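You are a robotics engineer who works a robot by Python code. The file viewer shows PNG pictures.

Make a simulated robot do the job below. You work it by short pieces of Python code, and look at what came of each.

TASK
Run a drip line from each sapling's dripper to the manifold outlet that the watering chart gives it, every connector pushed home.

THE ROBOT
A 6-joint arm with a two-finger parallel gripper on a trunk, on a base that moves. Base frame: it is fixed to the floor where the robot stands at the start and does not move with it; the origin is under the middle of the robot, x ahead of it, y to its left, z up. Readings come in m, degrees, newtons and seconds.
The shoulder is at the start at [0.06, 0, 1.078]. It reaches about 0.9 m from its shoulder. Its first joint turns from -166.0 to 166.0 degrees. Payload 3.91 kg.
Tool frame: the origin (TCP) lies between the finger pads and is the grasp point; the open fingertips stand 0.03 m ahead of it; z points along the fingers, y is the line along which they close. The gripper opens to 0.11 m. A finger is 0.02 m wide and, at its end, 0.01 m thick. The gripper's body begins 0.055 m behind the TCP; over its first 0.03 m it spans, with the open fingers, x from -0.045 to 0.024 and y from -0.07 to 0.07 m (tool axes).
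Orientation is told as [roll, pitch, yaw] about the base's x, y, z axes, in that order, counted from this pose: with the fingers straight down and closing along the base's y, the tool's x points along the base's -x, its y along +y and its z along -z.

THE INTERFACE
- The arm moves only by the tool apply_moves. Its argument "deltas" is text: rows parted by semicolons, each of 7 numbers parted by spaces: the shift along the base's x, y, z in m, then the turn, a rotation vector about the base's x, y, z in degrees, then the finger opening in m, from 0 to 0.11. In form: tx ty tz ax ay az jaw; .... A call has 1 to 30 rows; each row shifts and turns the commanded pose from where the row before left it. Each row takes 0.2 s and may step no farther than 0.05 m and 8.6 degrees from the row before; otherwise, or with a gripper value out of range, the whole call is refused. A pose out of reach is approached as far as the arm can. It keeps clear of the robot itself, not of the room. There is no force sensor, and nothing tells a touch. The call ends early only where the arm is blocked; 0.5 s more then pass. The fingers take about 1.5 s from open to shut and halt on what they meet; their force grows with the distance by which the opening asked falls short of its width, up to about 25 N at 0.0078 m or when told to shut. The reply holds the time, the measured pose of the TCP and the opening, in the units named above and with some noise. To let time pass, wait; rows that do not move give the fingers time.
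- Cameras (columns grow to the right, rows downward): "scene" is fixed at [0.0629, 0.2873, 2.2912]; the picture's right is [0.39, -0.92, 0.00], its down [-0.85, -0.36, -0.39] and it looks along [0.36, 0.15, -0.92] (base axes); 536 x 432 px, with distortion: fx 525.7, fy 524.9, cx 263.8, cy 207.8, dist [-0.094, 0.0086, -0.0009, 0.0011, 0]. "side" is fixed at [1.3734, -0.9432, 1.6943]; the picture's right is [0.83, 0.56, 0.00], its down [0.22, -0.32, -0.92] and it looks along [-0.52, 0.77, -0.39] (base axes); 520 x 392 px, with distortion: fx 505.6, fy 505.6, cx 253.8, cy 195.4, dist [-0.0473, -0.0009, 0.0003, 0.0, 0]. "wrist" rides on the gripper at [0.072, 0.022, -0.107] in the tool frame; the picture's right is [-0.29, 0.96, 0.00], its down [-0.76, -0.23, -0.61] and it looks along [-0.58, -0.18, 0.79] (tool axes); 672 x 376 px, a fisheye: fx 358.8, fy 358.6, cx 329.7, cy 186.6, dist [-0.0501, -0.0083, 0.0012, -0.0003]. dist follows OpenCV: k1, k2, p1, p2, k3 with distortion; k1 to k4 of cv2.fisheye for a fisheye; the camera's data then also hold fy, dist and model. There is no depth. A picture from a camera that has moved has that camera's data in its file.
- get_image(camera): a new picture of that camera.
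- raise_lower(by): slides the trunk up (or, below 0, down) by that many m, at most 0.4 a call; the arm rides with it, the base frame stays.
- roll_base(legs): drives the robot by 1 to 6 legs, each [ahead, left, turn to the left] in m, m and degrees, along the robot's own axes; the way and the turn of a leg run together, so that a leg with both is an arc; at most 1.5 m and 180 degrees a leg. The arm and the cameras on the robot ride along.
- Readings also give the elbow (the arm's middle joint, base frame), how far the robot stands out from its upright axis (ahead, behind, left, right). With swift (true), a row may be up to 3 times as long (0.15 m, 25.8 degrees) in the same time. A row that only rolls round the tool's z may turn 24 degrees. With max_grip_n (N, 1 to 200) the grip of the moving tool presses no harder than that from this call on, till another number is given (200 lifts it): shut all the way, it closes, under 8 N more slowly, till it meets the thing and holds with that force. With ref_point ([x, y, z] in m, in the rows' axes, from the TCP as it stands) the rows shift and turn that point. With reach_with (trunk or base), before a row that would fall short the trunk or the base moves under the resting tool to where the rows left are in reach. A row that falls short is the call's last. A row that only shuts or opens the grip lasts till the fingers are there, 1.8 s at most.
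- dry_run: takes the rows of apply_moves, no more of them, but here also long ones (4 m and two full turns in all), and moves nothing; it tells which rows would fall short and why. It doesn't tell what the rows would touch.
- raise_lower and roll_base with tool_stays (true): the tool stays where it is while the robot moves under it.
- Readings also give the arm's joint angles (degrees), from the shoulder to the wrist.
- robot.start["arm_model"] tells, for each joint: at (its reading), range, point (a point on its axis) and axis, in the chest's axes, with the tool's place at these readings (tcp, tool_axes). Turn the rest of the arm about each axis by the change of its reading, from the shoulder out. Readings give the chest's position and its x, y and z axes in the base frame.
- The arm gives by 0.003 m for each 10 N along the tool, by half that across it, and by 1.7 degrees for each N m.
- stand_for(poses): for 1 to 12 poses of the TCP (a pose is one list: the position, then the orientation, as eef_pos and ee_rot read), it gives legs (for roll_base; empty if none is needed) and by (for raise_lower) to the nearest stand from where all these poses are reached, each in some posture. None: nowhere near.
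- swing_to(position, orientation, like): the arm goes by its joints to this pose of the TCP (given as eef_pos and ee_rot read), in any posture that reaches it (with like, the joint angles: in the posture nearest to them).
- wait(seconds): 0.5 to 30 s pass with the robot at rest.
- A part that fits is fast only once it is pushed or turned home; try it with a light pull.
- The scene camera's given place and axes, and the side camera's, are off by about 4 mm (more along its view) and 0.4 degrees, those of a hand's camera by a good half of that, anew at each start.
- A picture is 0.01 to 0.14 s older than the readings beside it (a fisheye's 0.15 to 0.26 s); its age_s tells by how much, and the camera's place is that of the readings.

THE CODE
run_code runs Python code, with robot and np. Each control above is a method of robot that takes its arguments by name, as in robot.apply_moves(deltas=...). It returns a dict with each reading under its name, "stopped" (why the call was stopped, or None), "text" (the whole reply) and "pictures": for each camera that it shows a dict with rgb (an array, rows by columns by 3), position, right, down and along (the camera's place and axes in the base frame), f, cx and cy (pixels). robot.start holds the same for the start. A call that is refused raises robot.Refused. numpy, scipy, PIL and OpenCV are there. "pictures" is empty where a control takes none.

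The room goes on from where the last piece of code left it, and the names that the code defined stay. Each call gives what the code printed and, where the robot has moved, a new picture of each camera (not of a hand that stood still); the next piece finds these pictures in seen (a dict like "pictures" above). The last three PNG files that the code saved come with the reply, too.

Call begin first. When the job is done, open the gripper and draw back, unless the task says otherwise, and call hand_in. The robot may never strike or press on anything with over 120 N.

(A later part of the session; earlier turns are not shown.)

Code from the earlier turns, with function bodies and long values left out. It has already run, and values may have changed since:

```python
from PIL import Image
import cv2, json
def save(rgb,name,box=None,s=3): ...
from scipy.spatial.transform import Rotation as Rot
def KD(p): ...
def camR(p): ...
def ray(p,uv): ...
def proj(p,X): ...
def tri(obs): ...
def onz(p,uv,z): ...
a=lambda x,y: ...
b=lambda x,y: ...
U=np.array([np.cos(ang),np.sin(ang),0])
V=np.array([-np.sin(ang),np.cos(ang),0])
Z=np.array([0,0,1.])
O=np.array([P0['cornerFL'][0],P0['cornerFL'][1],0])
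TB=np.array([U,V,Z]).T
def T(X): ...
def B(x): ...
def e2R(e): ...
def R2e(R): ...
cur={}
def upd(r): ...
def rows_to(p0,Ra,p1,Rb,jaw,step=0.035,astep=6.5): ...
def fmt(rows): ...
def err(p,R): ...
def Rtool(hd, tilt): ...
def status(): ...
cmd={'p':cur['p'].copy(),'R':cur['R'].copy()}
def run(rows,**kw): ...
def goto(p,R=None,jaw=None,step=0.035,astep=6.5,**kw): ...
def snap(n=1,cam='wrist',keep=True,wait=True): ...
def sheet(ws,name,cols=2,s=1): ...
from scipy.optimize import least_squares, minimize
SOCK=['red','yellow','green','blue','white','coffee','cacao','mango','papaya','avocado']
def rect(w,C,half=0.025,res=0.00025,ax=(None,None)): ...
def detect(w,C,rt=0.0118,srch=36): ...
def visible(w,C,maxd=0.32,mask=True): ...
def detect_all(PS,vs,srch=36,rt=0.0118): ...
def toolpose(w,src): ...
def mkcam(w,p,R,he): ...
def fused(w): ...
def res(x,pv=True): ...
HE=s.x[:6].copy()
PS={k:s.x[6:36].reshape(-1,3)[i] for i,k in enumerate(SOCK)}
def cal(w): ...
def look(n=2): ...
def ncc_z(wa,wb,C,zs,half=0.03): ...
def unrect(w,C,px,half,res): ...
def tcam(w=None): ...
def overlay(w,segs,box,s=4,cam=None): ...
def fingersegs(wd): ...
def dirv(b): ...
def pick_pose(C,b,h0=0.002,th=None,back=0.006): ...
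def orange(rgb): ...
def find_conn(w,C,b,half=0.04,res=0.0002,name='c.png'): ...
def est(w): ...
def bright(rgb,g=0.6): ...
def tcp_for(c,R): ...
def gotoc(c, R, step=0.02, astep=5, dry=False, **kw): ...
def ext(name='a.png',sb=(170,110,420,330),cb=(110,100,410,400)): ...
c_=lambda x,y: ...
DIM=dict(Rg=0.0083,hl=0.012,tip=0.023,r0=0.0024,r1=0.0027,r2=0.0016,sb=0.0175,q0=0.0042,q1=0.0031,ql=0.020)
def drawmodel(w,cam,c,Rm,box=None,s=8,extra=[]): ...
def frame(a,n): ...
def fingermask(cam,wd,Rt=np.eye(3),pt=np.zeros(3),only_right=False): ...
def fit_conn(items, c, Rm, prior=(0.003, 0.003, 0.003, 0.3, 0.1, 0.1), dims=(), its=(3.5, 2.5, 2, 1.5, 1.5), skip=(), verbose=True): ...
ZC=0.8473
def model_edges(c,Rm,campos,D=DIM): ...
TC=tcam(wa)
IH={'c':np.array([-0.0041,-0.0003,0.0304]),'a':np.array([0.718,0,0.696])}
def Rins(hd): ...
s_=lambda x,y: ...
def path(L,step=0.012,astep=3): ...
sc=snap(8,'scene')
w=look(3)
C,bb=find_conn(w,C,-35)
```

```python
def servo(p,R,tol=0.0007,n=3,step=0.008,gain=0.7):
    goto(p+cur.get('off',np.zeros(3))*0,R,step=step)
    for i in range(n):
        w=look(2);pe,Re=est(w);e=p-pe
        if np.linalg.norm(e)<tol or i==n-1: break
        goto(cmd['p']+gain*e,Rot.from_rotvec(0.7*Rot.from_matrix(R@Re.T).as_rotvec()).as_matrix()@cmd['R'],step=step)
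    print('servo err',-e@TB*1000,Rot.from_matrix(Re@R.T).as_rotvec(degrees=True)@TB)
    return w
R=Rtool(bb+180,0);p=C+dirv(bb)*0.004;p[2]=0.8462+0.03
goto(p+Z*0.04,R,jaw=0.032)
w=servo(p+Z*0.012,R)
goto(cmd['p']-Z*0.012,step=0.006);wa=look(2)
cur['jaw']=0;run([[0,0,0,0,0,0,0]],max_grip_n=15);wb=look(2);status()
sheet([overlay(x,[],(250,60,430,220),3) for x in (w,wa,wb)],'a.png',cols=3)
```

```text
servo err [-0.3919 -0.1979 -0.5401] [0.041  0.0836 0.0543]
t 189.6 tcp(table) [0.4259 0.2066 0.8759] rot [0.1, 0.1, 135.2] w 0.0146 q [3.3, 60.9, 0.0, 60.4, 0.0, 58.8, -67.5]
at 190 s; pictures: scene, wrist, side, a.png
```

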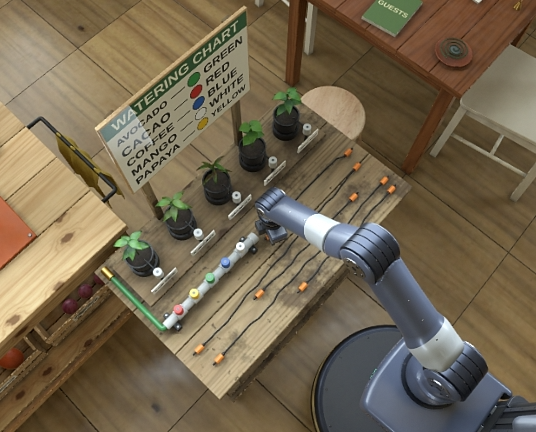

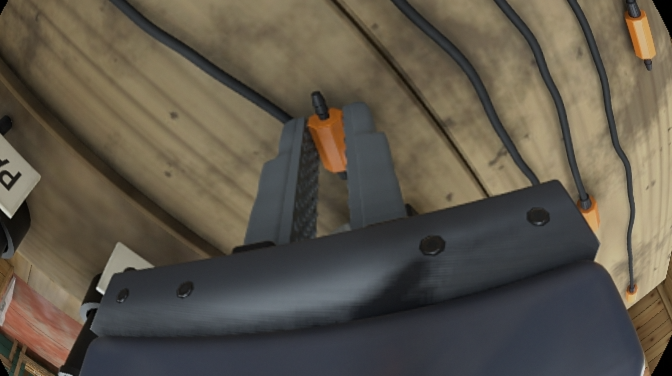

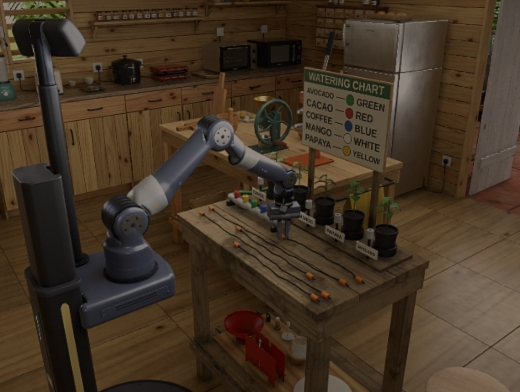

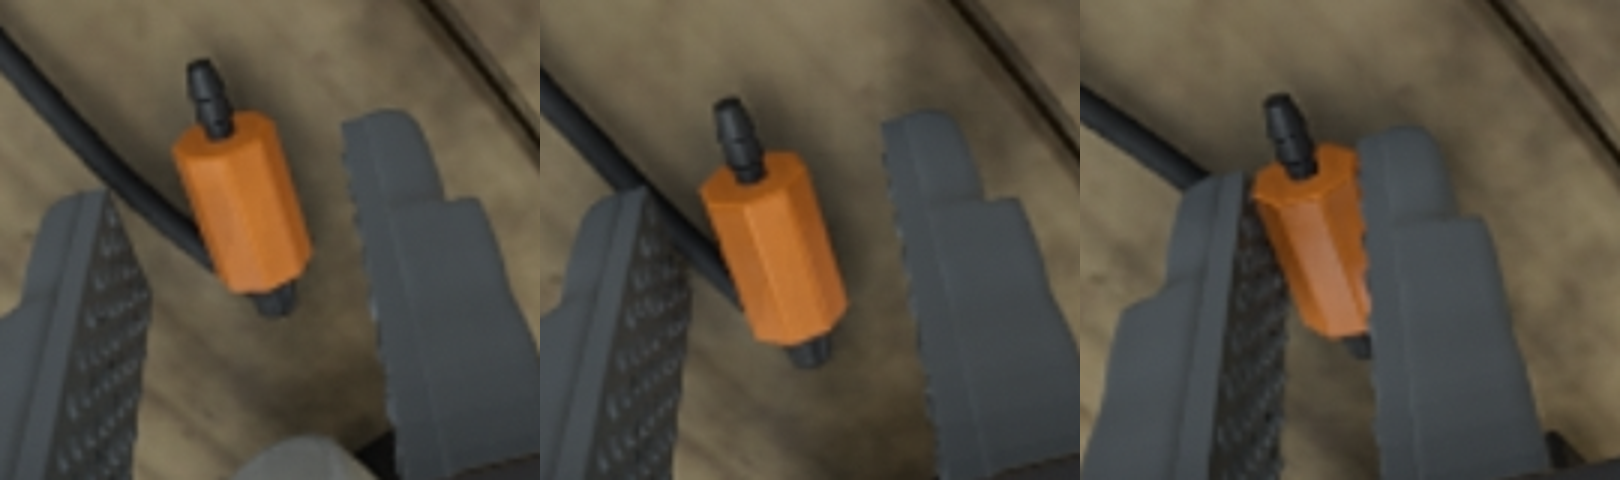

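```python
z0=cmd['p'][2]
goto(cmd['p']+Z*0.015,step=0.008)
goto(B([0.42,0.19,z0+0.015]),Rtool(90,0),astep=4)
goto(B([0.405,0.193,z0+0.015]),Rtool(0,0),astep=4)
goto(B([0.402,0.193,z0+0.0005]),step=0.005)
cur['jaw']=0.028;run([[0,0,0,0,0,0,0.028]],max_grip_n=200)
goto(cmd['p']+Z*0.06,step=0.015)
C=B([0.406,0.193,ZC]);p,R=pick_pose(C,180)
goto(p+Z*0.05,R,jaw=0.032);w=look(3);C,bb=find_conn(w,C,180);status()
```

```text
conn [0.4022 0.1924 0.8473] head 183.75 width 16.4 len 27.2
t 204.5 tcp(table) [0.4232 0.1932 0.918 ] rot [0.6, 44.8, -19.4] w 0.0314 q [17.4, 63.7, 0.0, 58.1, 43.8, 77.7, 56.1]
at 204 s; pictures: scene, wrist, side, c.png
```

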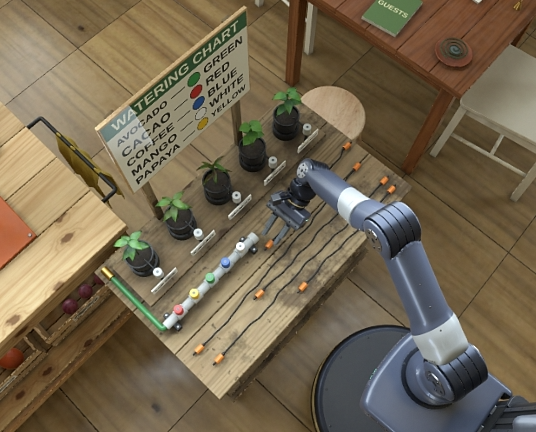

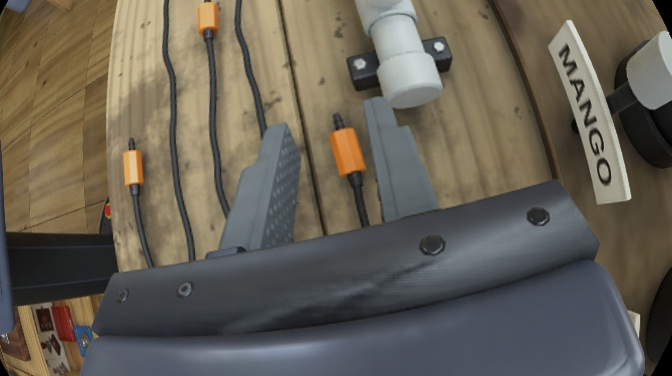

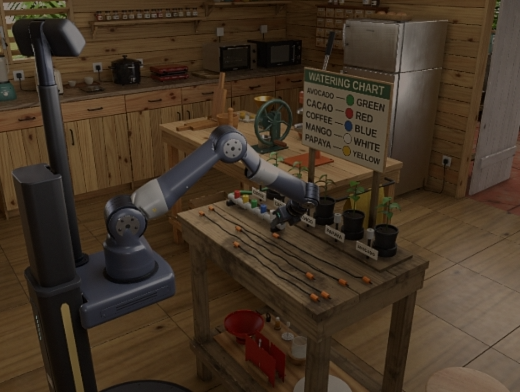

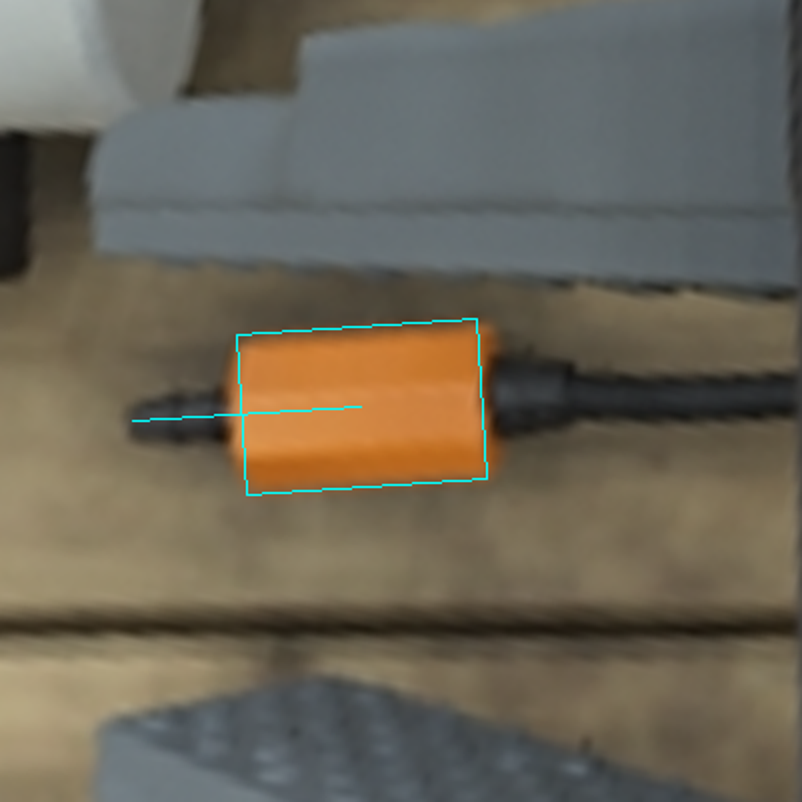

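```python
def inhand(w,c0,Rm0,tight=True):
    FM=fingermask(TC,0.0143,only_right=True)
    pr=(0.003,0.00015,0.002,0.1,0.02,0.006) if tight else (0.003,0.003,0.0003,0.1,0.004,0.2)
    return fit_conn([(w,TC,FM)],c0,Rm0,prior=pr)
def grasp(C,bb,jaw=0.028,h0=0.0017):
    global IH
    p,R=pick_pose(C,bb,h0=h0)
    goto(p+Z*0.025,R,jaw=jaw,step=0.015)
    w=look(2);C,bb=find_conn(w,C,bb);p,R=pick_pose(C,bb,h0=h0)
    w=servo(p+Z*0.005,R,n=2);pe,Re=est(w)
    goto(cmd['p']-Z*0.005+0.5*(p+Z*0.005-pe),step=0.005);wa=look(3);pe,Re=est(wa)
    print('at grasp',(pe-p)@TB*1000)
    cur['jaw']=0;run([[0,0,0,0,0,0,0]]);wb=look(4);print('width',cur['w'])
    pe2,Re2=est(wb);pe=(pe+pe2)/2
    c0=Re.T@(C-pe);a0=Re.T@dirv(bb);c0[1]=-0.0002;a0[1]=0;n0=Re.T@Z;n0[1]=0
    Rm0=frame(a0,n0);print('prior',c0,Rm0[:,0])
    c1,R1=inhand(wb,c0,Rm0);inhand(wb,c0,Rm0,False)
    IH={'c':c1,'a':R1[:,0],'R':R1,'w':wb};print('in hand',c1,R1[:,0])
    sheet([overlay(wa,[],(285,70,375,195),5),drawmodel(wb,TC,c1,R1,(285,70,375,195),5)],'b.png')
    return wa,wb
wa,wb=grasp(C,bb);status()
```

```text
conn [0.4016 0.1929 0.8473] head 183.5 width 16.5 len 27.1
servo err [-1.3005  0.4588 -0.1942] [ 0.1579 -0.1535 -0.1243]
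at grasp [-0.5115  0.2428  0.1002]
width 0.0144
prior [-0.0019 -0.0002  0.0301] [0.71   0.     0.7042]
n 83 rms 0.32 d(a,n,s)mm [-0.6414  0.0328  0.0586] roll,yaw,pitch [-3.4946 -1.4429  0.376 ] sd [0.0745 0.1443 0.0432] [0.3882 0.1233 0.2931] {}
n 84 rms 0.33 d(a,n,s)mm [-1.1565  1.2898  0.3637] roll,yaw,pitch [-4.5439 -0.8897  0.0151] sd [0.2162 0.5452 0.1074] [0.4145 0.1449 0.5342] {}
in hand [-0.0023 -0.0001  0.0296] [0.715  0.025  0.6987]
t 210.4 tcp(table) [0.421  0.1935 0.8693] rot [0.2, 44.8, -16.6] w 0.0144 q [16.9, 70.0, 0.0, 54.6, 43.0, 77.5, 52.7]
at 210 s; pictures: scene, wrist, side, c.png, b.png
```

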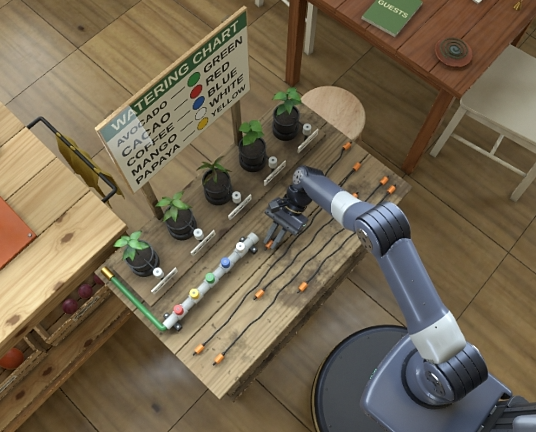

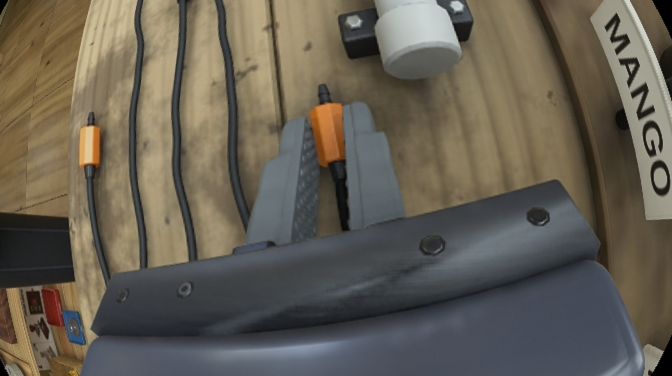

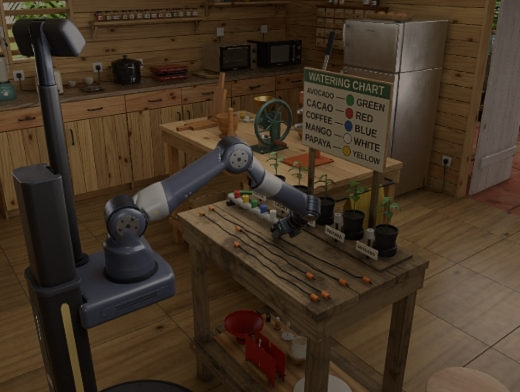

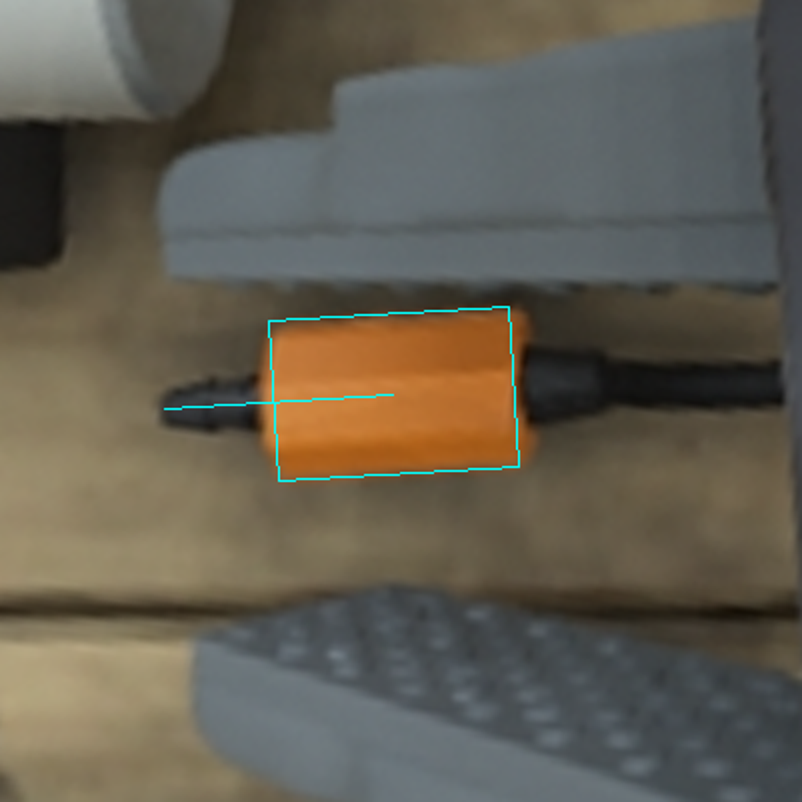

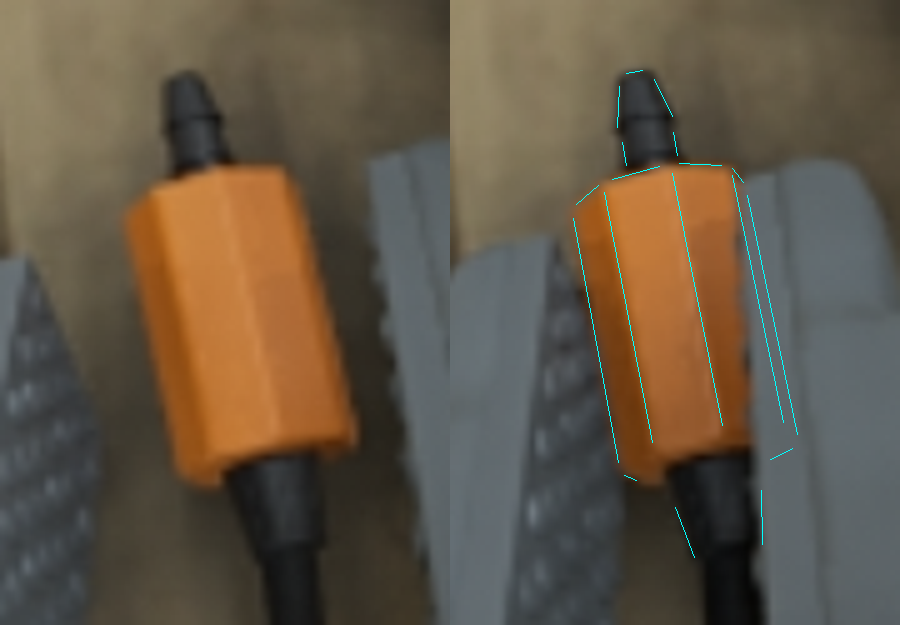

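```python
AM=robot.start['arm_model']
def FK(q,dz=0):
    R=np.eye(3);t=np.zeros(3);pts=[]
    for i in range(7):
        ax=np.array(AM['axis'][i]);pt=np.array(AM['point'][i]);pts.append(R@pt+t)
        if np.linalg.norm(ax)<0.5: continue
        Ri=Rot.from_rotvec(ax/np.linalg.norm(ax)*np.radians(q[i]-AM['at'][i])).as_matrix()
        t=t+R@(pt-Ri@pt);R=R@Ri
    Cp=np.array(cur['r']['chest position'])+Z*dz;Cr=np.array(cur['r']['chest axes']).T
    return Cp+Cr@(R@np.array(AM['tcp'])+t),Cr@R@np.array(AM['tool_axes']).T,[Cp+Cr@x for x in pts]
def IK(p,R,dz=0,q0=(0,45,0,70,0,50,0)):
    idx=[0,1,3,4,5,6]
    def f(x):
        q=np.zeros(7);q[idx]=x;pp,RR,_=FK(q,dz);return np.r_[(pp-p)*5,Rot.from_matrix(RR@R.T).as_rotvec()]
    s=least_squares(f,np.array(q0,float)[idx]);q=np.zeros(7);q[idx]=s.x
    return q.round(0),round(float(np.linalg.norm(s.fun)),3)
print(FK(cur['r']['joint angles'])[0],cur['p'])
gotoc(B([0.40,0.19,0.90]),cmd['R'],step=0.015)
for dz in (0,-0.15,-0.25,-0.32):
    print(dz)
    for k,h in [('blue',90),('red',90),('white',90),('coffee',75),('cacao',100),('mango',100),('papaya',90),('avocado',80)]:
        R=Rins(h);print('  ',k,IK(tcp_for(PS[k]+Z*0.02,R),R,dz))
    for x,b_ in [([0.05,0.13,ZC],180),([0.37,0.04,ZC],180),([0.65,0.22,ZC],0)]:
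        print('   pick',x,IK(*pick_pose(B(x),b_),dz,(0,50,0,60,45 if b_ else -45,70,60 if b_ else -60)))
```

```text
[0.5399 0.4583 0.8692] [0.5395 0.4588 0.8693]
0
   blue (array([-17.,  46.,   0.,  89.,  93., -14., -81.]), 0.0)
   red (array([-35.,  55.,   0.,  70., 119., -30., -97.]), 0.0)
   white (array([ -9.,  45.,   0.,  92.,  77.,  -9., -70.]), 0.0)
   coffee (array([-31.,  66.,   0.,  40., -44.,  50.,  68.]), 0.0)
   cacao (array([-11.,  51.,   0.,  67.,  -9.,  16.,   9.]), 0.0)
   mango (array([  5.,  50.,   0.,  70.,  32.,  17., -41.]), 0.0)
   papaya (array([ 18.,  53.,   0.,  65.,  32.,  21., -43.]), 0.0)
   avocado (array([ 29.,  60.,   0.,  51.,  26.,  27., -37.]), 0.0)
   pick [0.05, 0.13, 0.8473] (array([-20.,  63.,   0.,  71.,  63.,  48.,  66.]), 0.0)
   pick [0.37, 0.04, 0.8473] (array([19., 54.,  0., 94., 51., 61., 35.]), 0.0)
   pick [0.65, 0.22, 0.8473] (array([  9.,  70.,   0.,  54., -53.,  62., -69.]), 0.0)
-0.15
   blue (array([-17.,  31.,   0.,  83., -33.,  26.,  42.]), 0.0)
   red (array([-35.,  43.,   0.,  63., -41.,  43.,  59.]), 0.0)
   white (array([ -9.,  29.,   0.,  86., -24.,  22.,  29.]), 0.0)
   coffee (array([-31.,  59.,   0.,  25., -36.,  66.,  53.]), 0.0)
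   cacao (array([-11.,  41.,   0.,  57.,  -4.,  36.,   4.]), 0.0)
   mango (array([  5.,  40.,   0.,  60.,  15.,  36., -23.]), 0.0)
   papaya (array([ 18.,  43.,   0.,  55.,  17.,  39., -26.]), 0.0)
   avocado (array([ 29.,  52.,   0.,  40.,  16.,  45., -25.]), 0.0)
   pick [0.05, 0.13, 0.8473] (array([-20.,  48.,   0.,  70.,  52.,  57.,  83.]), 0.0)
   pick [0.37, 0.04, 0.8473] (array([19., 34.,  0., 93., 44., 75., 51.]), 0.0)
   pick [0.65, 0.22, 0.8473] (array([  9.,  56.,   0.,  53., -48.,  71., -81.]), 0.0)
-0.25
   blue (array([-17.,  25.,   0.,  73., -22.,  40.,  29.]), 0.0)
   red (array([-35.,  39.,   0.,  52., -33.,  55.,  47.]), 0.0)
   white (array([ -9.,  23.,   0.,  76., -15.,  37.,  18.]), 0.0)
   coffee (array([-31.,  69.,   0., -10., -32.,  87.,  38.]), 0.018)
   cacao (array([-11.,  40.,   0.,  43.,  -3.,  52.,   2.]), 0.0)
   mango (array([  5.,  37.,   0.,  47.,  11.,  51., -18.]), 0.0)
   papaya (array([ 18.,  41.,   0.,  41.,  13.,  54., -21.]), 0.0)
   avocado (array([ 29.,  53.,   0.,  20.,  13.,  63., -19.]), 0.0)
   pick [0.05, 0.13, 0.8473] (array([-20.,  41.,   0.,  63.,  46.,  66.,  95.]), 0.0)
   pick [0.37, 0.04, 0.8473] (array([19., 25.,  0., 87., 43., 86., 62.]), 0.0)
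   pick [0.65, 0.22, 0.8473] (array([  9.,  51.,   0.,  46., -45.,  80., -91.]), 0.0)
-0.32
   blue (array([-17.,  24.,   0.,  63., -18.,  51.,  24.]), 0.0)
   red (array([-35.,  39.,   0.,  41., -29.,  65.,  40.]), 0.0)
   white (array([ -9.,  21.,   0.,  66., -12.,  48.,  14.]), 0.0)
   coffee (array([-31.,  64.,   0., -10., -32.,  86.,  35.]), 0.136)
   cacao (array([-11.,  42.,   0.,  27.,  -3.,  65.,   1.]), 0.0)
   mango (array([  5.,  39.,   0.,  32.,  10.,  64., -15.]), 0.0)
   papaya (array([ 18.,  44.,   0.,  24.,  12.,  68., -17.]), 0.0)
   avocado (array([ 29.,  62.,   0., -10.,  12.,  81., -15.]), 0.038)
   pick [0.05, 0.13, 0.8473] (array([-20.,  38.,   0.,  55.,  44.,  73., 103.]), 0.0)
   pick [0.37, 0.04, 0.8473] (array([19., 21.,  0., 80., 43., 94., 70.]), 0.0)
   pick [0.65, 0.22, 0.8473] (array([  9.,  49.,   0.,  36., -45.,  88., -99.]), 0.0)
at 212 s; pictures: scene, wrist, side
```

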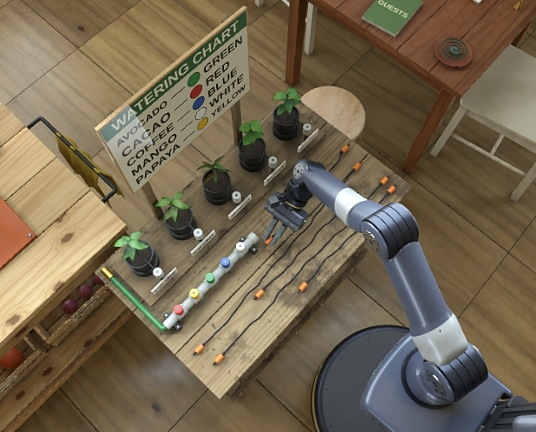

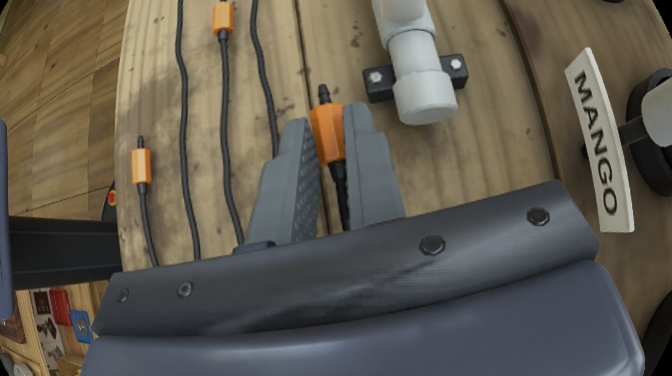

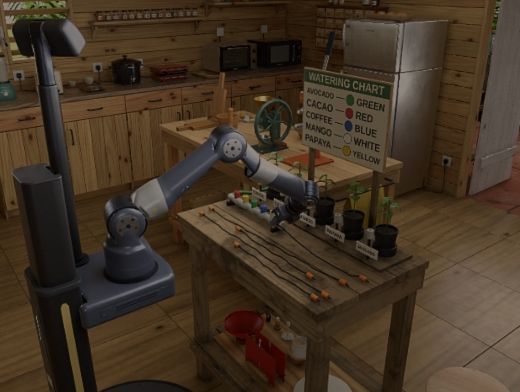

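```python
gotoc(B([0.40,0.18,0.97]),Rtool(15,-20),step=0.015)
r=upd(robot.raise_lower(by=-0.18,tool_stays=True));print(r['text']);print(err(cmd['p'],cmd['R']))
path([([0.34,0.20,0.975],45,20)],0.015,4)
gotoc(PS['blue']+Z*(0.0244+0.012),Rins(85),step=0.012,astep=4)
w=look(4);sd,sc=ext(sb=(150,120,400,330));status();print(err(cmd['p'],cmd['R']))
```

```text
time_s: 216.4
eef_pos: [0.5198, 0.4531, 0.996]
ee_rot: [0.1, 19.7, -5.0]
width: 0.0144
joint angles: [7.9, 44.4, 0.0, 38.9, 18.9, 103.4, 71.5]
elbow: [0.4365, 0.143, 1.1795]
trunk travel left (down, up): [-0.338, 0.252]
robot x, y, heading: [0.313, -0.1178, 71.2]
stands out: [0.678, 0.296, 0.296, 0.296]
chest position: [0.3128, -0.1208, 0.8986]
chest axes: [[0.3225, 0.9466, -0.0011], [-0.9466, 0.3225, -0.0003], [0.0001, 0.0011, 1.0]]
(array([-3.1356, -0.818 , -2.625 ]), array([ 0.1688, -0.2653,  0.0762]))
t 222.9 tcp(table) [0.2624 0.2131 0.9622] rot [-2.5, -45.9, 66.7] w 0.0144 q [-19.0, 29.1, 0.0, 77.9, -34.2, 35.3, 46.1]
(array([-3.4554,  0.2246, -3.0087]), array([ 0.2419, -0.3313,  0.0299]))
at 223 s; pictures: scene, wrist, side, a.png
```

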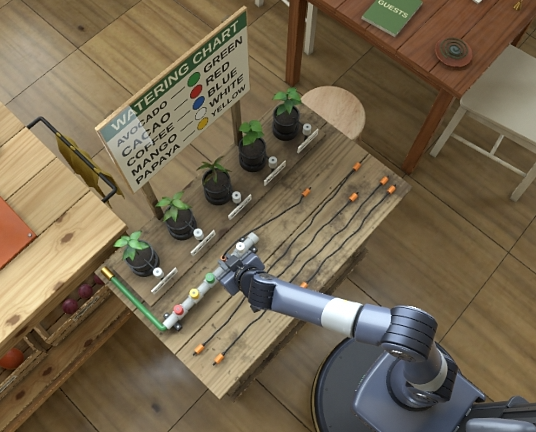

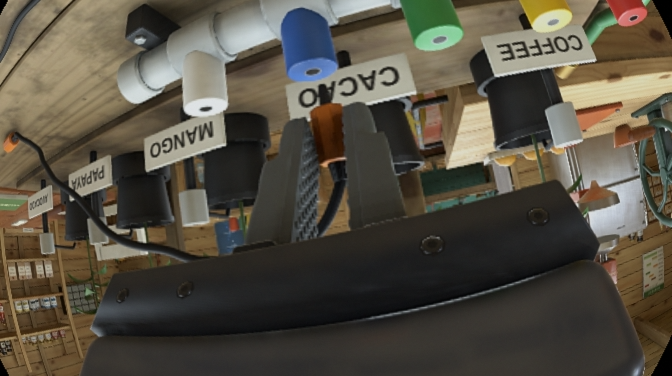

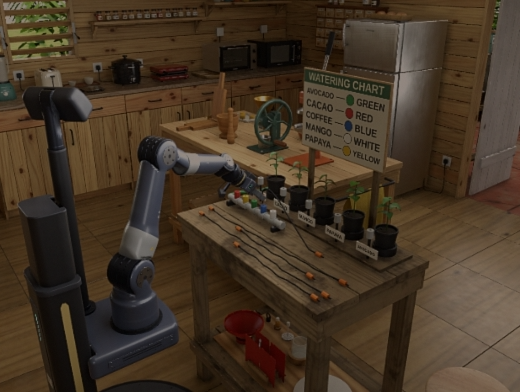

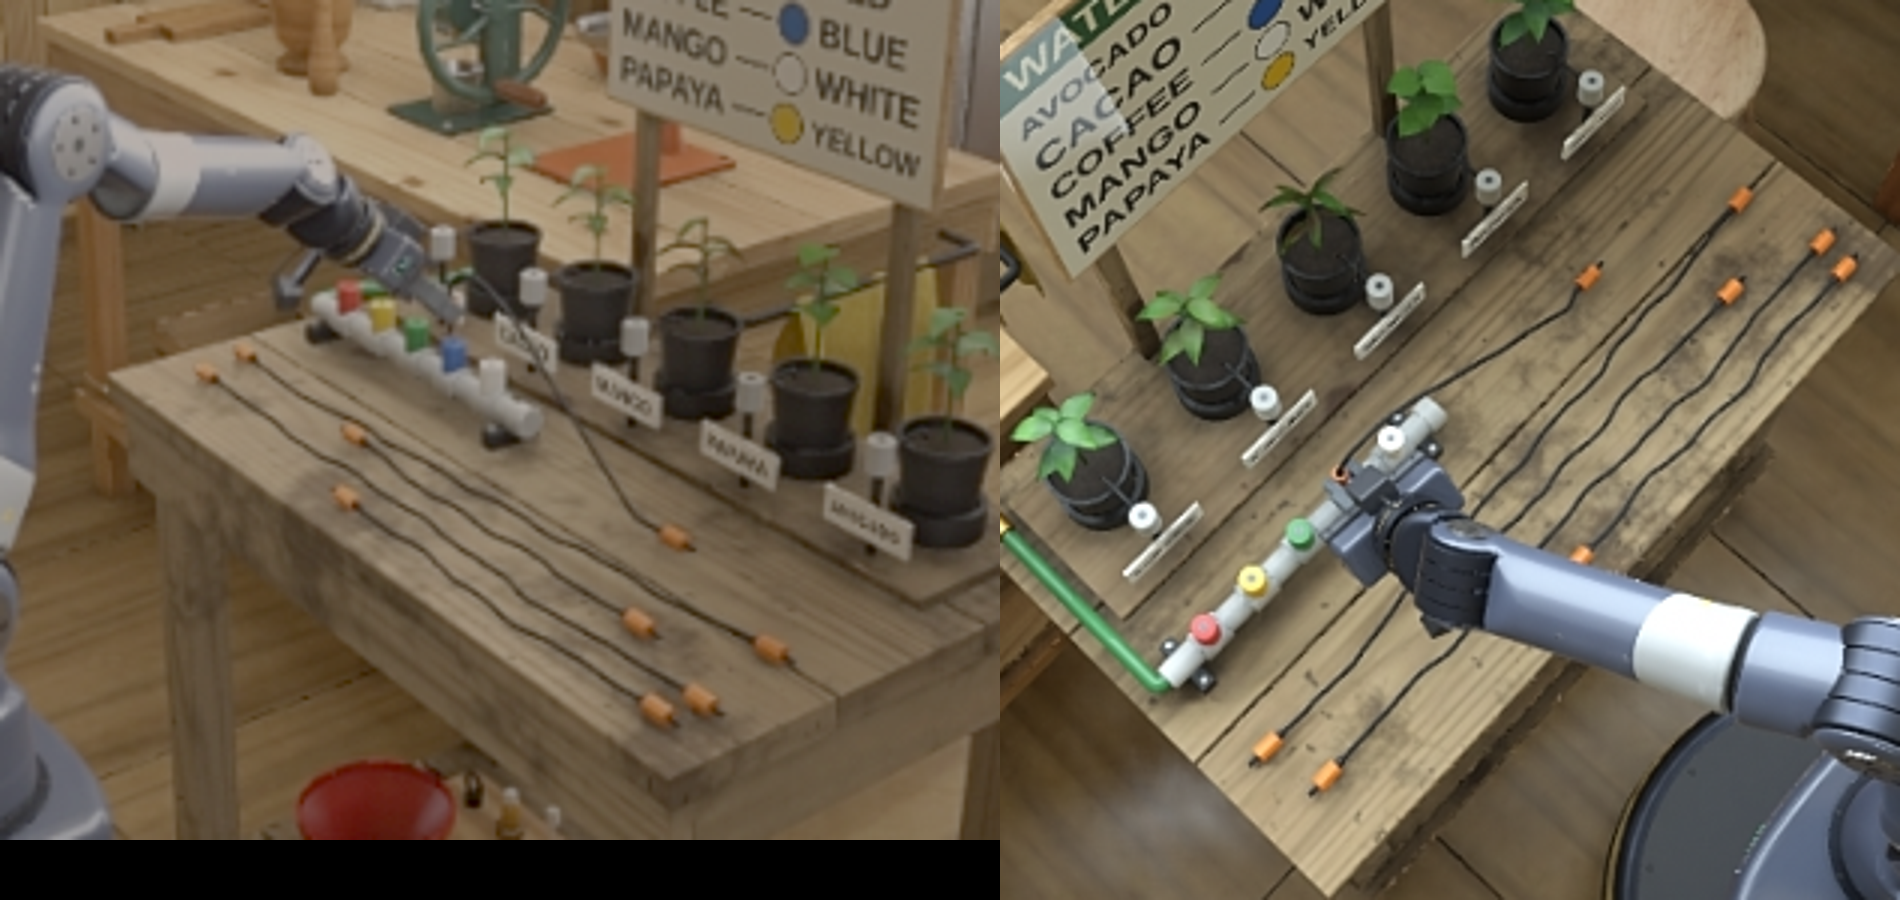

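```python
off=B([-0.0033,-0.0003,-0.0028])-O
cmd['p']=cmd['p']+off;cmd['R']=Rot.from_rotvec(np.radians(TB@np.array([0.2,-0.3,0.05]))).as_matrix()@cmd['R']
RS=0.0116
plugged=set()
def held_mask(wd=0.0143):
    m=fingermask(TC,wd)
    body=np.zeros((376,672),np.uint8);cv2.fillPoly(body,[np.array([(85,376),(90,325),(112,268),(330,228),(560,176),(602,240),(650,376)])],1)
    m|=body
    a,n,s=IH['R'].T;c=IH['c']
    for P in ([c+a*x+n*y+s*z for x in(-0.03,0.0125) for y in(-.008,.008) for z in(-.008,.008)],[c+a*x+n*y+s*z for x in(0.01,0.025) for y in(-.003,.003) for z in(-.003,.003)]):
        mm=np.zeros_like(m);cv2.fillConvexPoly(mm,cv2.convexHull(proj(TC,np.array(P)).round().astype(np.int32)),1);m|=cv2.dilate(mm,np.ones((3,3),np.uint8))
    return m
def sock_edges(k,campos,r):
    C=PS[k];E=[];v=campos-C;d=np.linalg.norm(v);h=v.copy();h[2]=0;h/=np.linalg.norm(h);l=np.cross(Z,h)
    for t in np.radians(np.arange(0,360,12)):
        e=np.cos(t)*h+np.sin(t)*l
        if k in plugged and np.cos(t)<0.1: continue
        E.append((C,e,np.cross(Z,e)))
    for sg in(1,-1):
        for z in np.linspace(0.002,0.014,7): E.append((C-Z*z,sg*l,Z))
    return E
def localize(w,mask,keys=None,its=(5,3,2,1.5),maxd=0.30,show=None):
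    p0,R0_=fused(w);x=np.zeros(7);img=np.sqrt(w['rgb'].astype(np.float32))*16
    def camx(x): return mkcam(w,p0+x[:3],Rot.from_rotvec(x[3:6]).as_matrix()@R0_,HE)
    for rng in its:
        cam=camx(x);meas=[]
        for k in (keys or SOCK):
            v=PS[k]-cam['position']
            if np.linalg.norm(v)>maxd or v@cam['along']<0.05: continue
            for C,e,t3 in sock_edges(k,cam['position'],RS):
                P=C+e*(RS+x[6]);q=proj(cam,P);t=proj(cam,P+t3*1e-4)-q;t/=np.linalg.norm(t);nr=np.array([-t[1],t[0]])
                if not(4<q[0]<667 and 4<q[1]<371) or mask[int(round(q[1])),int(round(q[0]))]: continue
                ss=np.arange(-rng-0.75,rng+0.76,0.25);xy=(q+ss[:,None]*nr).astype(np.float32)
                pr=sum(cv2.remap(img,(xy[:,0]+kk*t[0]).astype(np.float32)[None],(xy[:,1]+kk*t[1]).astype(np.float32)[None],cv2.INTER_CUBIC)[0] for kk in(-.7,0,.7))/3
                g=np.linalg.norm(pr[4:]-pr[:-4],axis=1);j=g.argmax()
                if j==0 or j==len(g)-1 or g[j]<8: continue
                o=ss[2+j]+0.25*0.5*(g[j-1]-g[j+1])/(g[j-1]-2*g[j]+g[j+1]-1e-9)
                meas.append((C,e,q+o*nr,nr))
        Cs,Es,Q,N=[np.array([m[i] for m in meas]) for i in range(4)]
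        def f(x):
            r=((proj(camx(x),Cs+Es*(RS+x[6]))-Q)*N).sum(1)/0.35;r=np.sign(r)*np.sqrt(np.log1p(r*r))*0.6
            return np.r_[r,x[:3]/0.0008,x[3:6]/0.0025,x[6]/0.0002]
        s=least_squares(f,x,x_scale=1e-3);x=s.x
    cam=camx(x);rr=((proj(cam,Cs+Es*(RS+x[6]))-Q)*N).sum(1)
    cam['tp']=p0+x[:3];cam['tR']=Rot.from_rotvec(x[3:6]).as_matrix()@R0_
    print(' loc n',len(meas),'med %.2f'%np.median(abs(rr)),'dp',(x[:3]@TB*1000).round(1),'dr',(np.degrees(x[3:6])@TB).round(2),'r %.2f'%((RS+x[6])*1000))
    return cam
def circ(C,r,n=40): return [C+r*(np.cos(t)*U+np.sin(t)*V) for t in np.linspace(0,2*np.pi,n)]
def tip_of(cam): return cam['tp']+cam['tR']@(IH['c']+IH['a']*DIM['tip'])
def show_ins(cam,k,s=6,lines=True):
    u0,v0=proj(TC,IH['c']+IH['a']*0.02).astype(int);box=(u0-55,v0-50,u0+55,v0+80)
    if not lines: return overlay(cam,[],box,s)
    E=model_edges(cam['tp']+cam['tR']@IH['c'],cam['tR']@IH['R'],cam['position'])
    return overlay(cam,[([e[0],e[1]],(0,255,255)) for e in E]+[(circ(PS[k],RS),(255,0,255)),(circ(PS[k],0.003),(255,0,255))],box,s)
def measure(k,n=4):
    w=look(n);cam=localize(w,held_mask());d=(tip_of(cam)-PS[k])@TB*1000
    print('tip-socket (u,v,z) mm',d.round(2),'axis',(cam['tR']@IH['a']@TB).round(3),'w',cur['w']);return cam,d
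cam,d=measure('blue')
inhand(cam,IH['c'],IH['R'])
sheet([show_ins(cam,'blue'),show_ins(cam,'blue',lines=False)],'a.png')
Image.fromarray(overlay(cam,[(circ(PS[k],RS),(255,0,255)) for k in SOCK[:8]],(0,0,672,260),2)).save('b.png')
```

```text
loc n 242 med 0.31 dp [ 0.2 -0.5  0.1] dr [-0.12 -0.04  0.01] r 11.84
tip-socket (u,v,z) mm [-3.26 -0.62  8.42] axis [ 0.007  0.001 -1.   ] w 0.0144
n 78 rms 0.41 d(a,n,s)mm [-0.1034 -0.0551  0.0648] roll,yaw,pitch [-3.0381 -0.0359  0.2436] sd [0.0721 0.1455 0.0518] [0.4474 0.1454 0.2935] {}
at 223 s; pictures: scene, wrist, side, a.png, b.png
```

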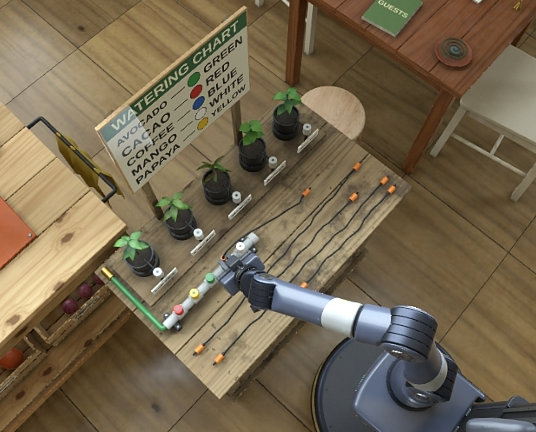

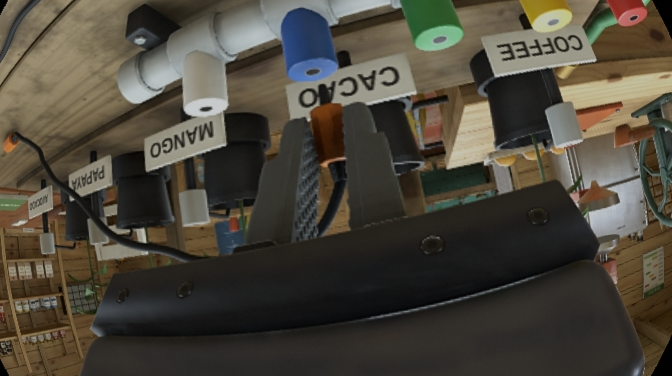

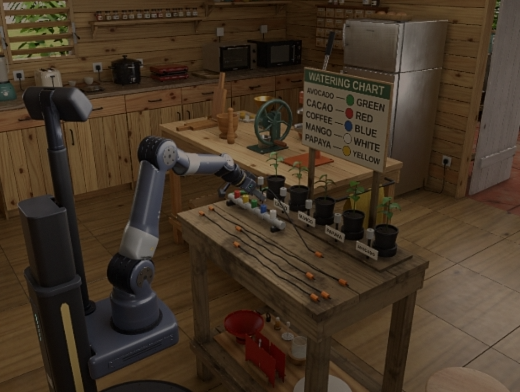

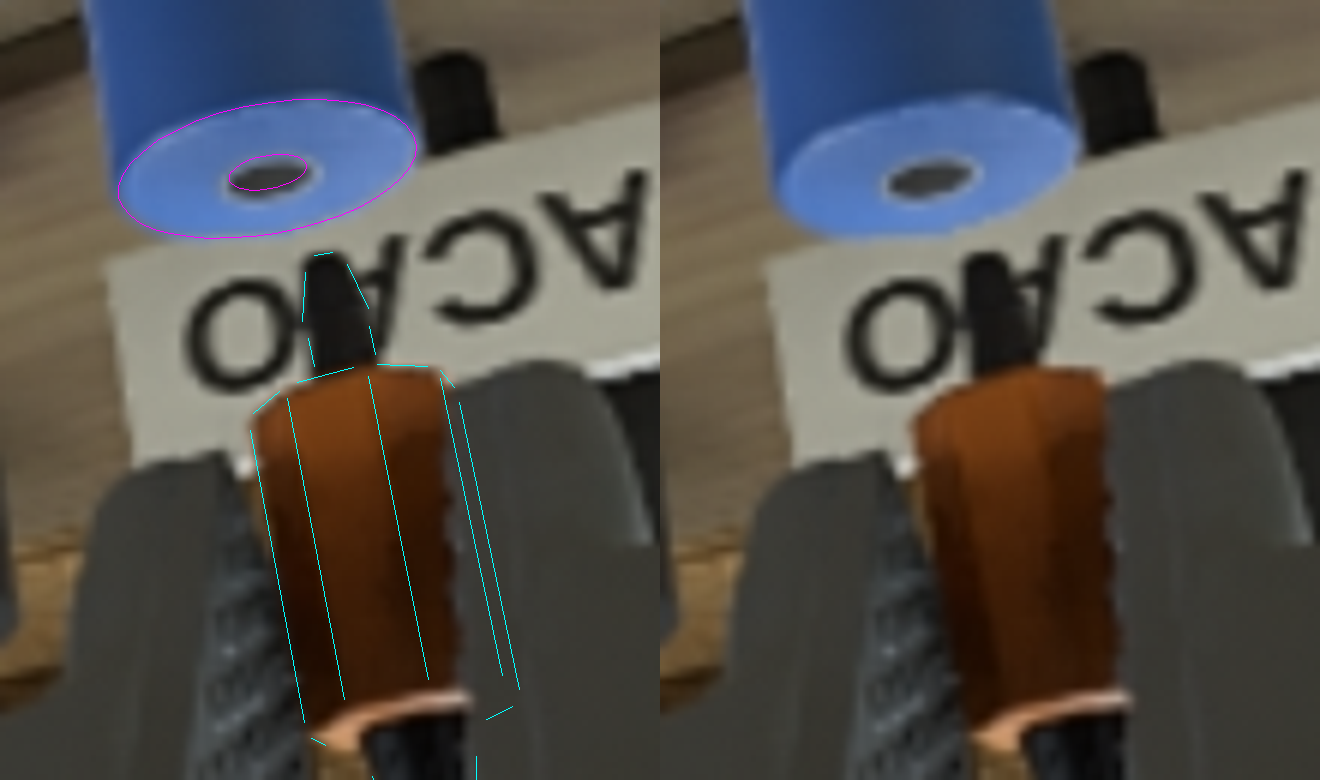

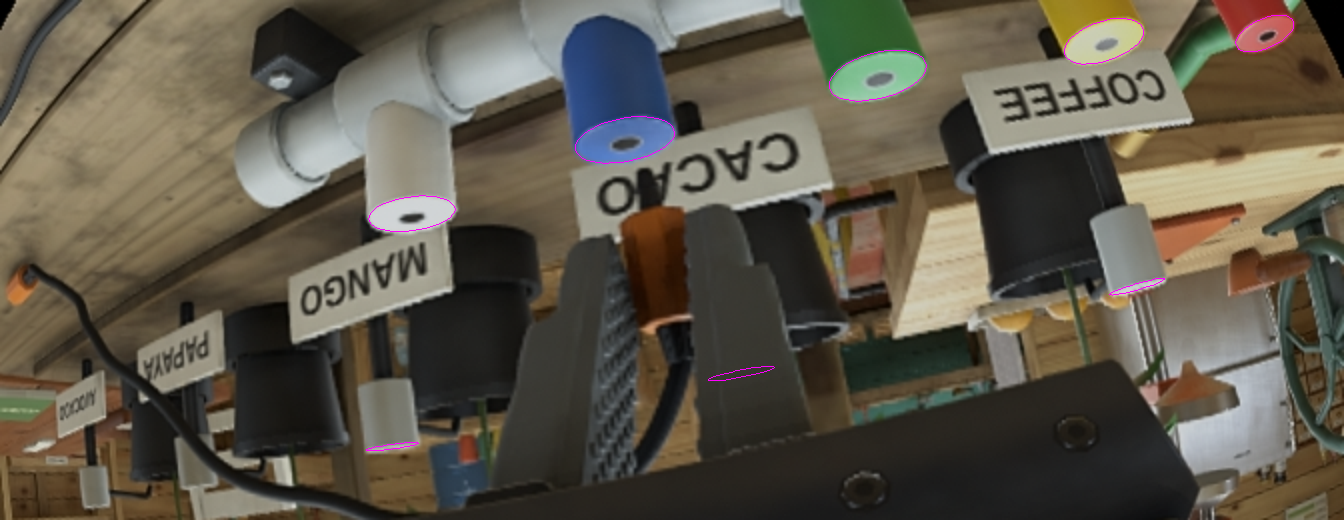

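```python
def shift(dt,step=0.004): return goto(cmd['p']+TB@np.array(dt)/1000.,step=step)
def align(k,d,zt=2.5,tol=0.4,n=5):
    for i in range(n):
        shift(np.array([0,0,zt])-d if i==0 else 0.8*(np.array([0,0,zt])-d));cam,d=measure(k)
        if np.hypot(d[0],d[1])<tol and abs(d[2]-zt)<1: break
    return cam,d
cam,d=align('blue',d)
t1=show_ins(cam,'blue',5,False)
shift([-0.7*d[0],-0.7*d[1],-d[2]-3],0.002);cam,d=measure('blue')
inhand(cam,IH['c'],IH['R'])
sheet([t1,show_ins(cam,'blue',5),show_ins(cam,'blue',5,lines=False)],'a.png',cols=3)
```

```text
loc n 247 med 0.30 dp [-0.6 -0.   0.4] dr [-0.27 -0.06 -0.  ] r 11.81
tip-socket (u,v,z) mm [ 0.63 -0.88  2.67] axis [ 0.007 -0.001 -1.   ] w 0.0144
 loc n 245 med 0.30 dp [-0.5 -0.1  0.4] dr [-0.3  -0.06  0.02] r 11.81
tip-socket (u,v,z) mm [ 0.63 -0.83  2.71] axis [ 0.007 -0.002 -1.   ] w 0.0144
 loc n 247 med 0.31 dp [-0.1 -0.6 -0.2] dr [-0.26 -0.07  0.03] r 11.82
tip-socket (u,v,z) mm [-0.2   0.    1.87] axis [ 0.007 -0.001 -1.   ] w 0.0144
 loc n 243 med 0.33 dp [ 0.6 -0.5 -0.5] dr [-0.26 -0.08  0.01] r 11.84
tip-socket (u,v,z) mm [-0.1   0.48 -2.01] axis [ 0.007 -0.001 -1.   ] w 0.0144
n 75 rms 0.47 d(a,n,s)mm [ 0.0124 -0.0272 -0.0128] roll,yaw,pitch [-1.0435  0.396  -0.0667] sd [0.0814 0.1463 0.0539] [0.452  0.1504 0.3286] {}
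at 228 s; pictures: scene, wrist, side, a.png
```

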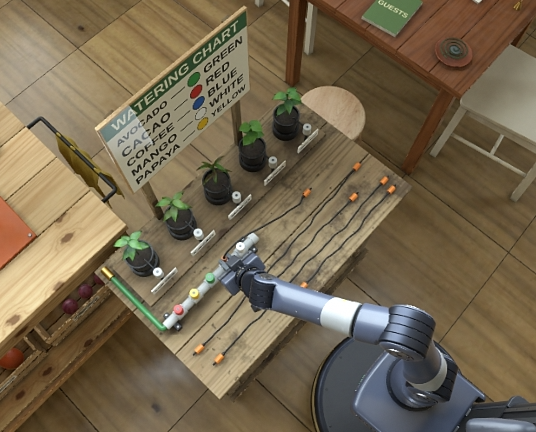

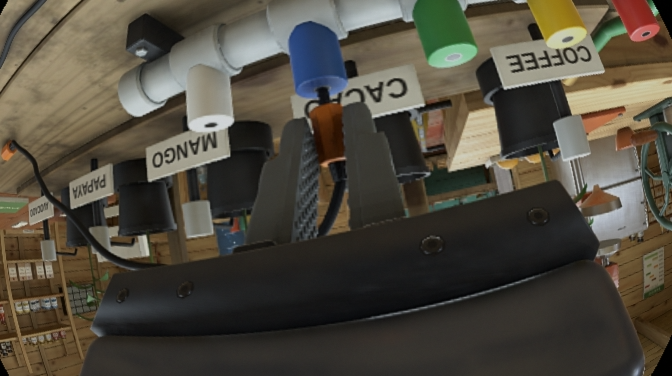

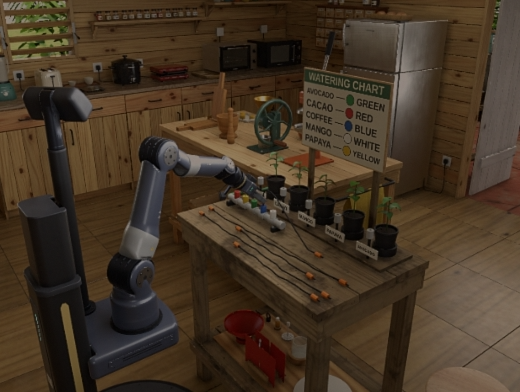

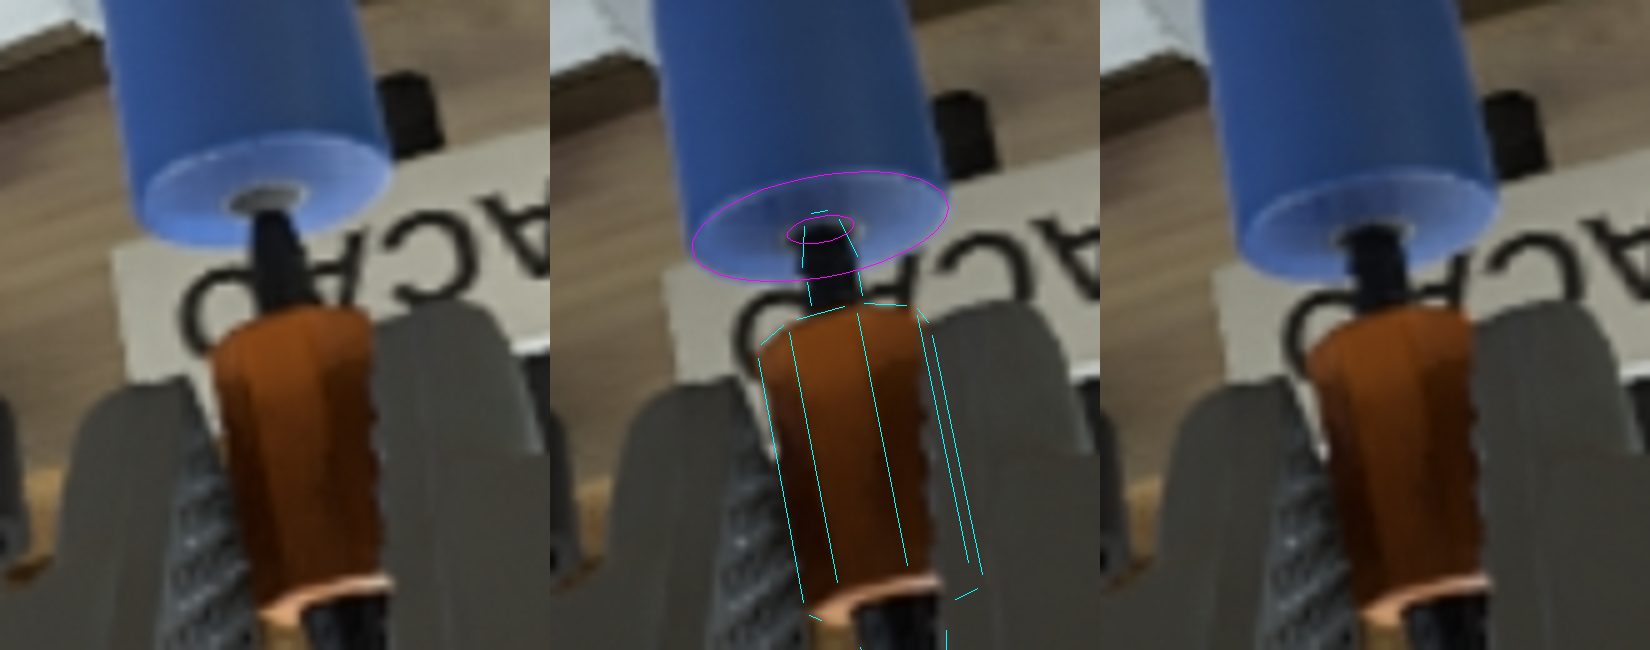

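```python
def cmdtip(k): return (cmd['p']+cmd['R']@(IH['c']+IH['a']*DIM['tip'])-PS[k])@TB*1000
tiles=[];print('cmd',cmdtip('blue'))
for i in range(4):
    shift([0,0,-3],0.0015);cam,d=measure('blue');print('   cmd',cmdtip('blue').round(1));tiles.append(show_ins(cam,'blue',4,False))
inhand(cam,IH['c'],IH['R'])
sheet(tiles,'a.png',cols=4)
```

```text
cmd [-0.6958  1.8397 -1.7997]
 loc n 242 med 0.33 dp [ 0.8 -0.4  0.1] dr [-0.23 -0.11 -0.05] r 11.83
tip-socket (u,v,z) mm [-0.11  0.49 -3.31] axis [ 0.007  0.002 -1.   ] w 0.0144
   cmd [-0.7  1.8 -4.8]
 loc n 242 med 0.31 dp [0.7 0.2 0.8] dr [-0.29 -0.08  0.02] r 11.83
tip-socket (u,v,z) mm [-0.1   0.44 -6.04] axis [ 0.009  0.002 -1.   ] w 0.0144
   cmd [-0.7  1.8 -7.8]
 loc n 236 med 0.34 dp [ 0.9 -0.8  0.7] dr [-0.08 -0.01  0.04] r 11.84
tip-socket (u,v,z) mm [-0.07  0.57 -7.26] axis [ 0.006  0.01  -1.   ] w 0.0144
   cmd [ -0.7   1.8 -10.8]
 loc n 232 med 0.33 dp [ 0.4 -0.6  1.4] dr [-0.25 -0.1   0.02] r 11.82
tip-socket (u,v,z) mm [-0.13  0.53 -8.35] axis [ 0.01   0.009 -1.   ] w 0.0144
   cmd [ -0.7   1.8 -13.8]
n 70 rms 0.53 d(a,n,s)mm [-0.073  -0.0516 -0.0746] roll,yaw,pitch [-1.7279  0.4601  0.0898] sd [0.0792 0.1471 0.057 ] [0.5021 0.1728 0.3358] {}
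at 237 s; pictures: scene, wrist, side, a.png
```

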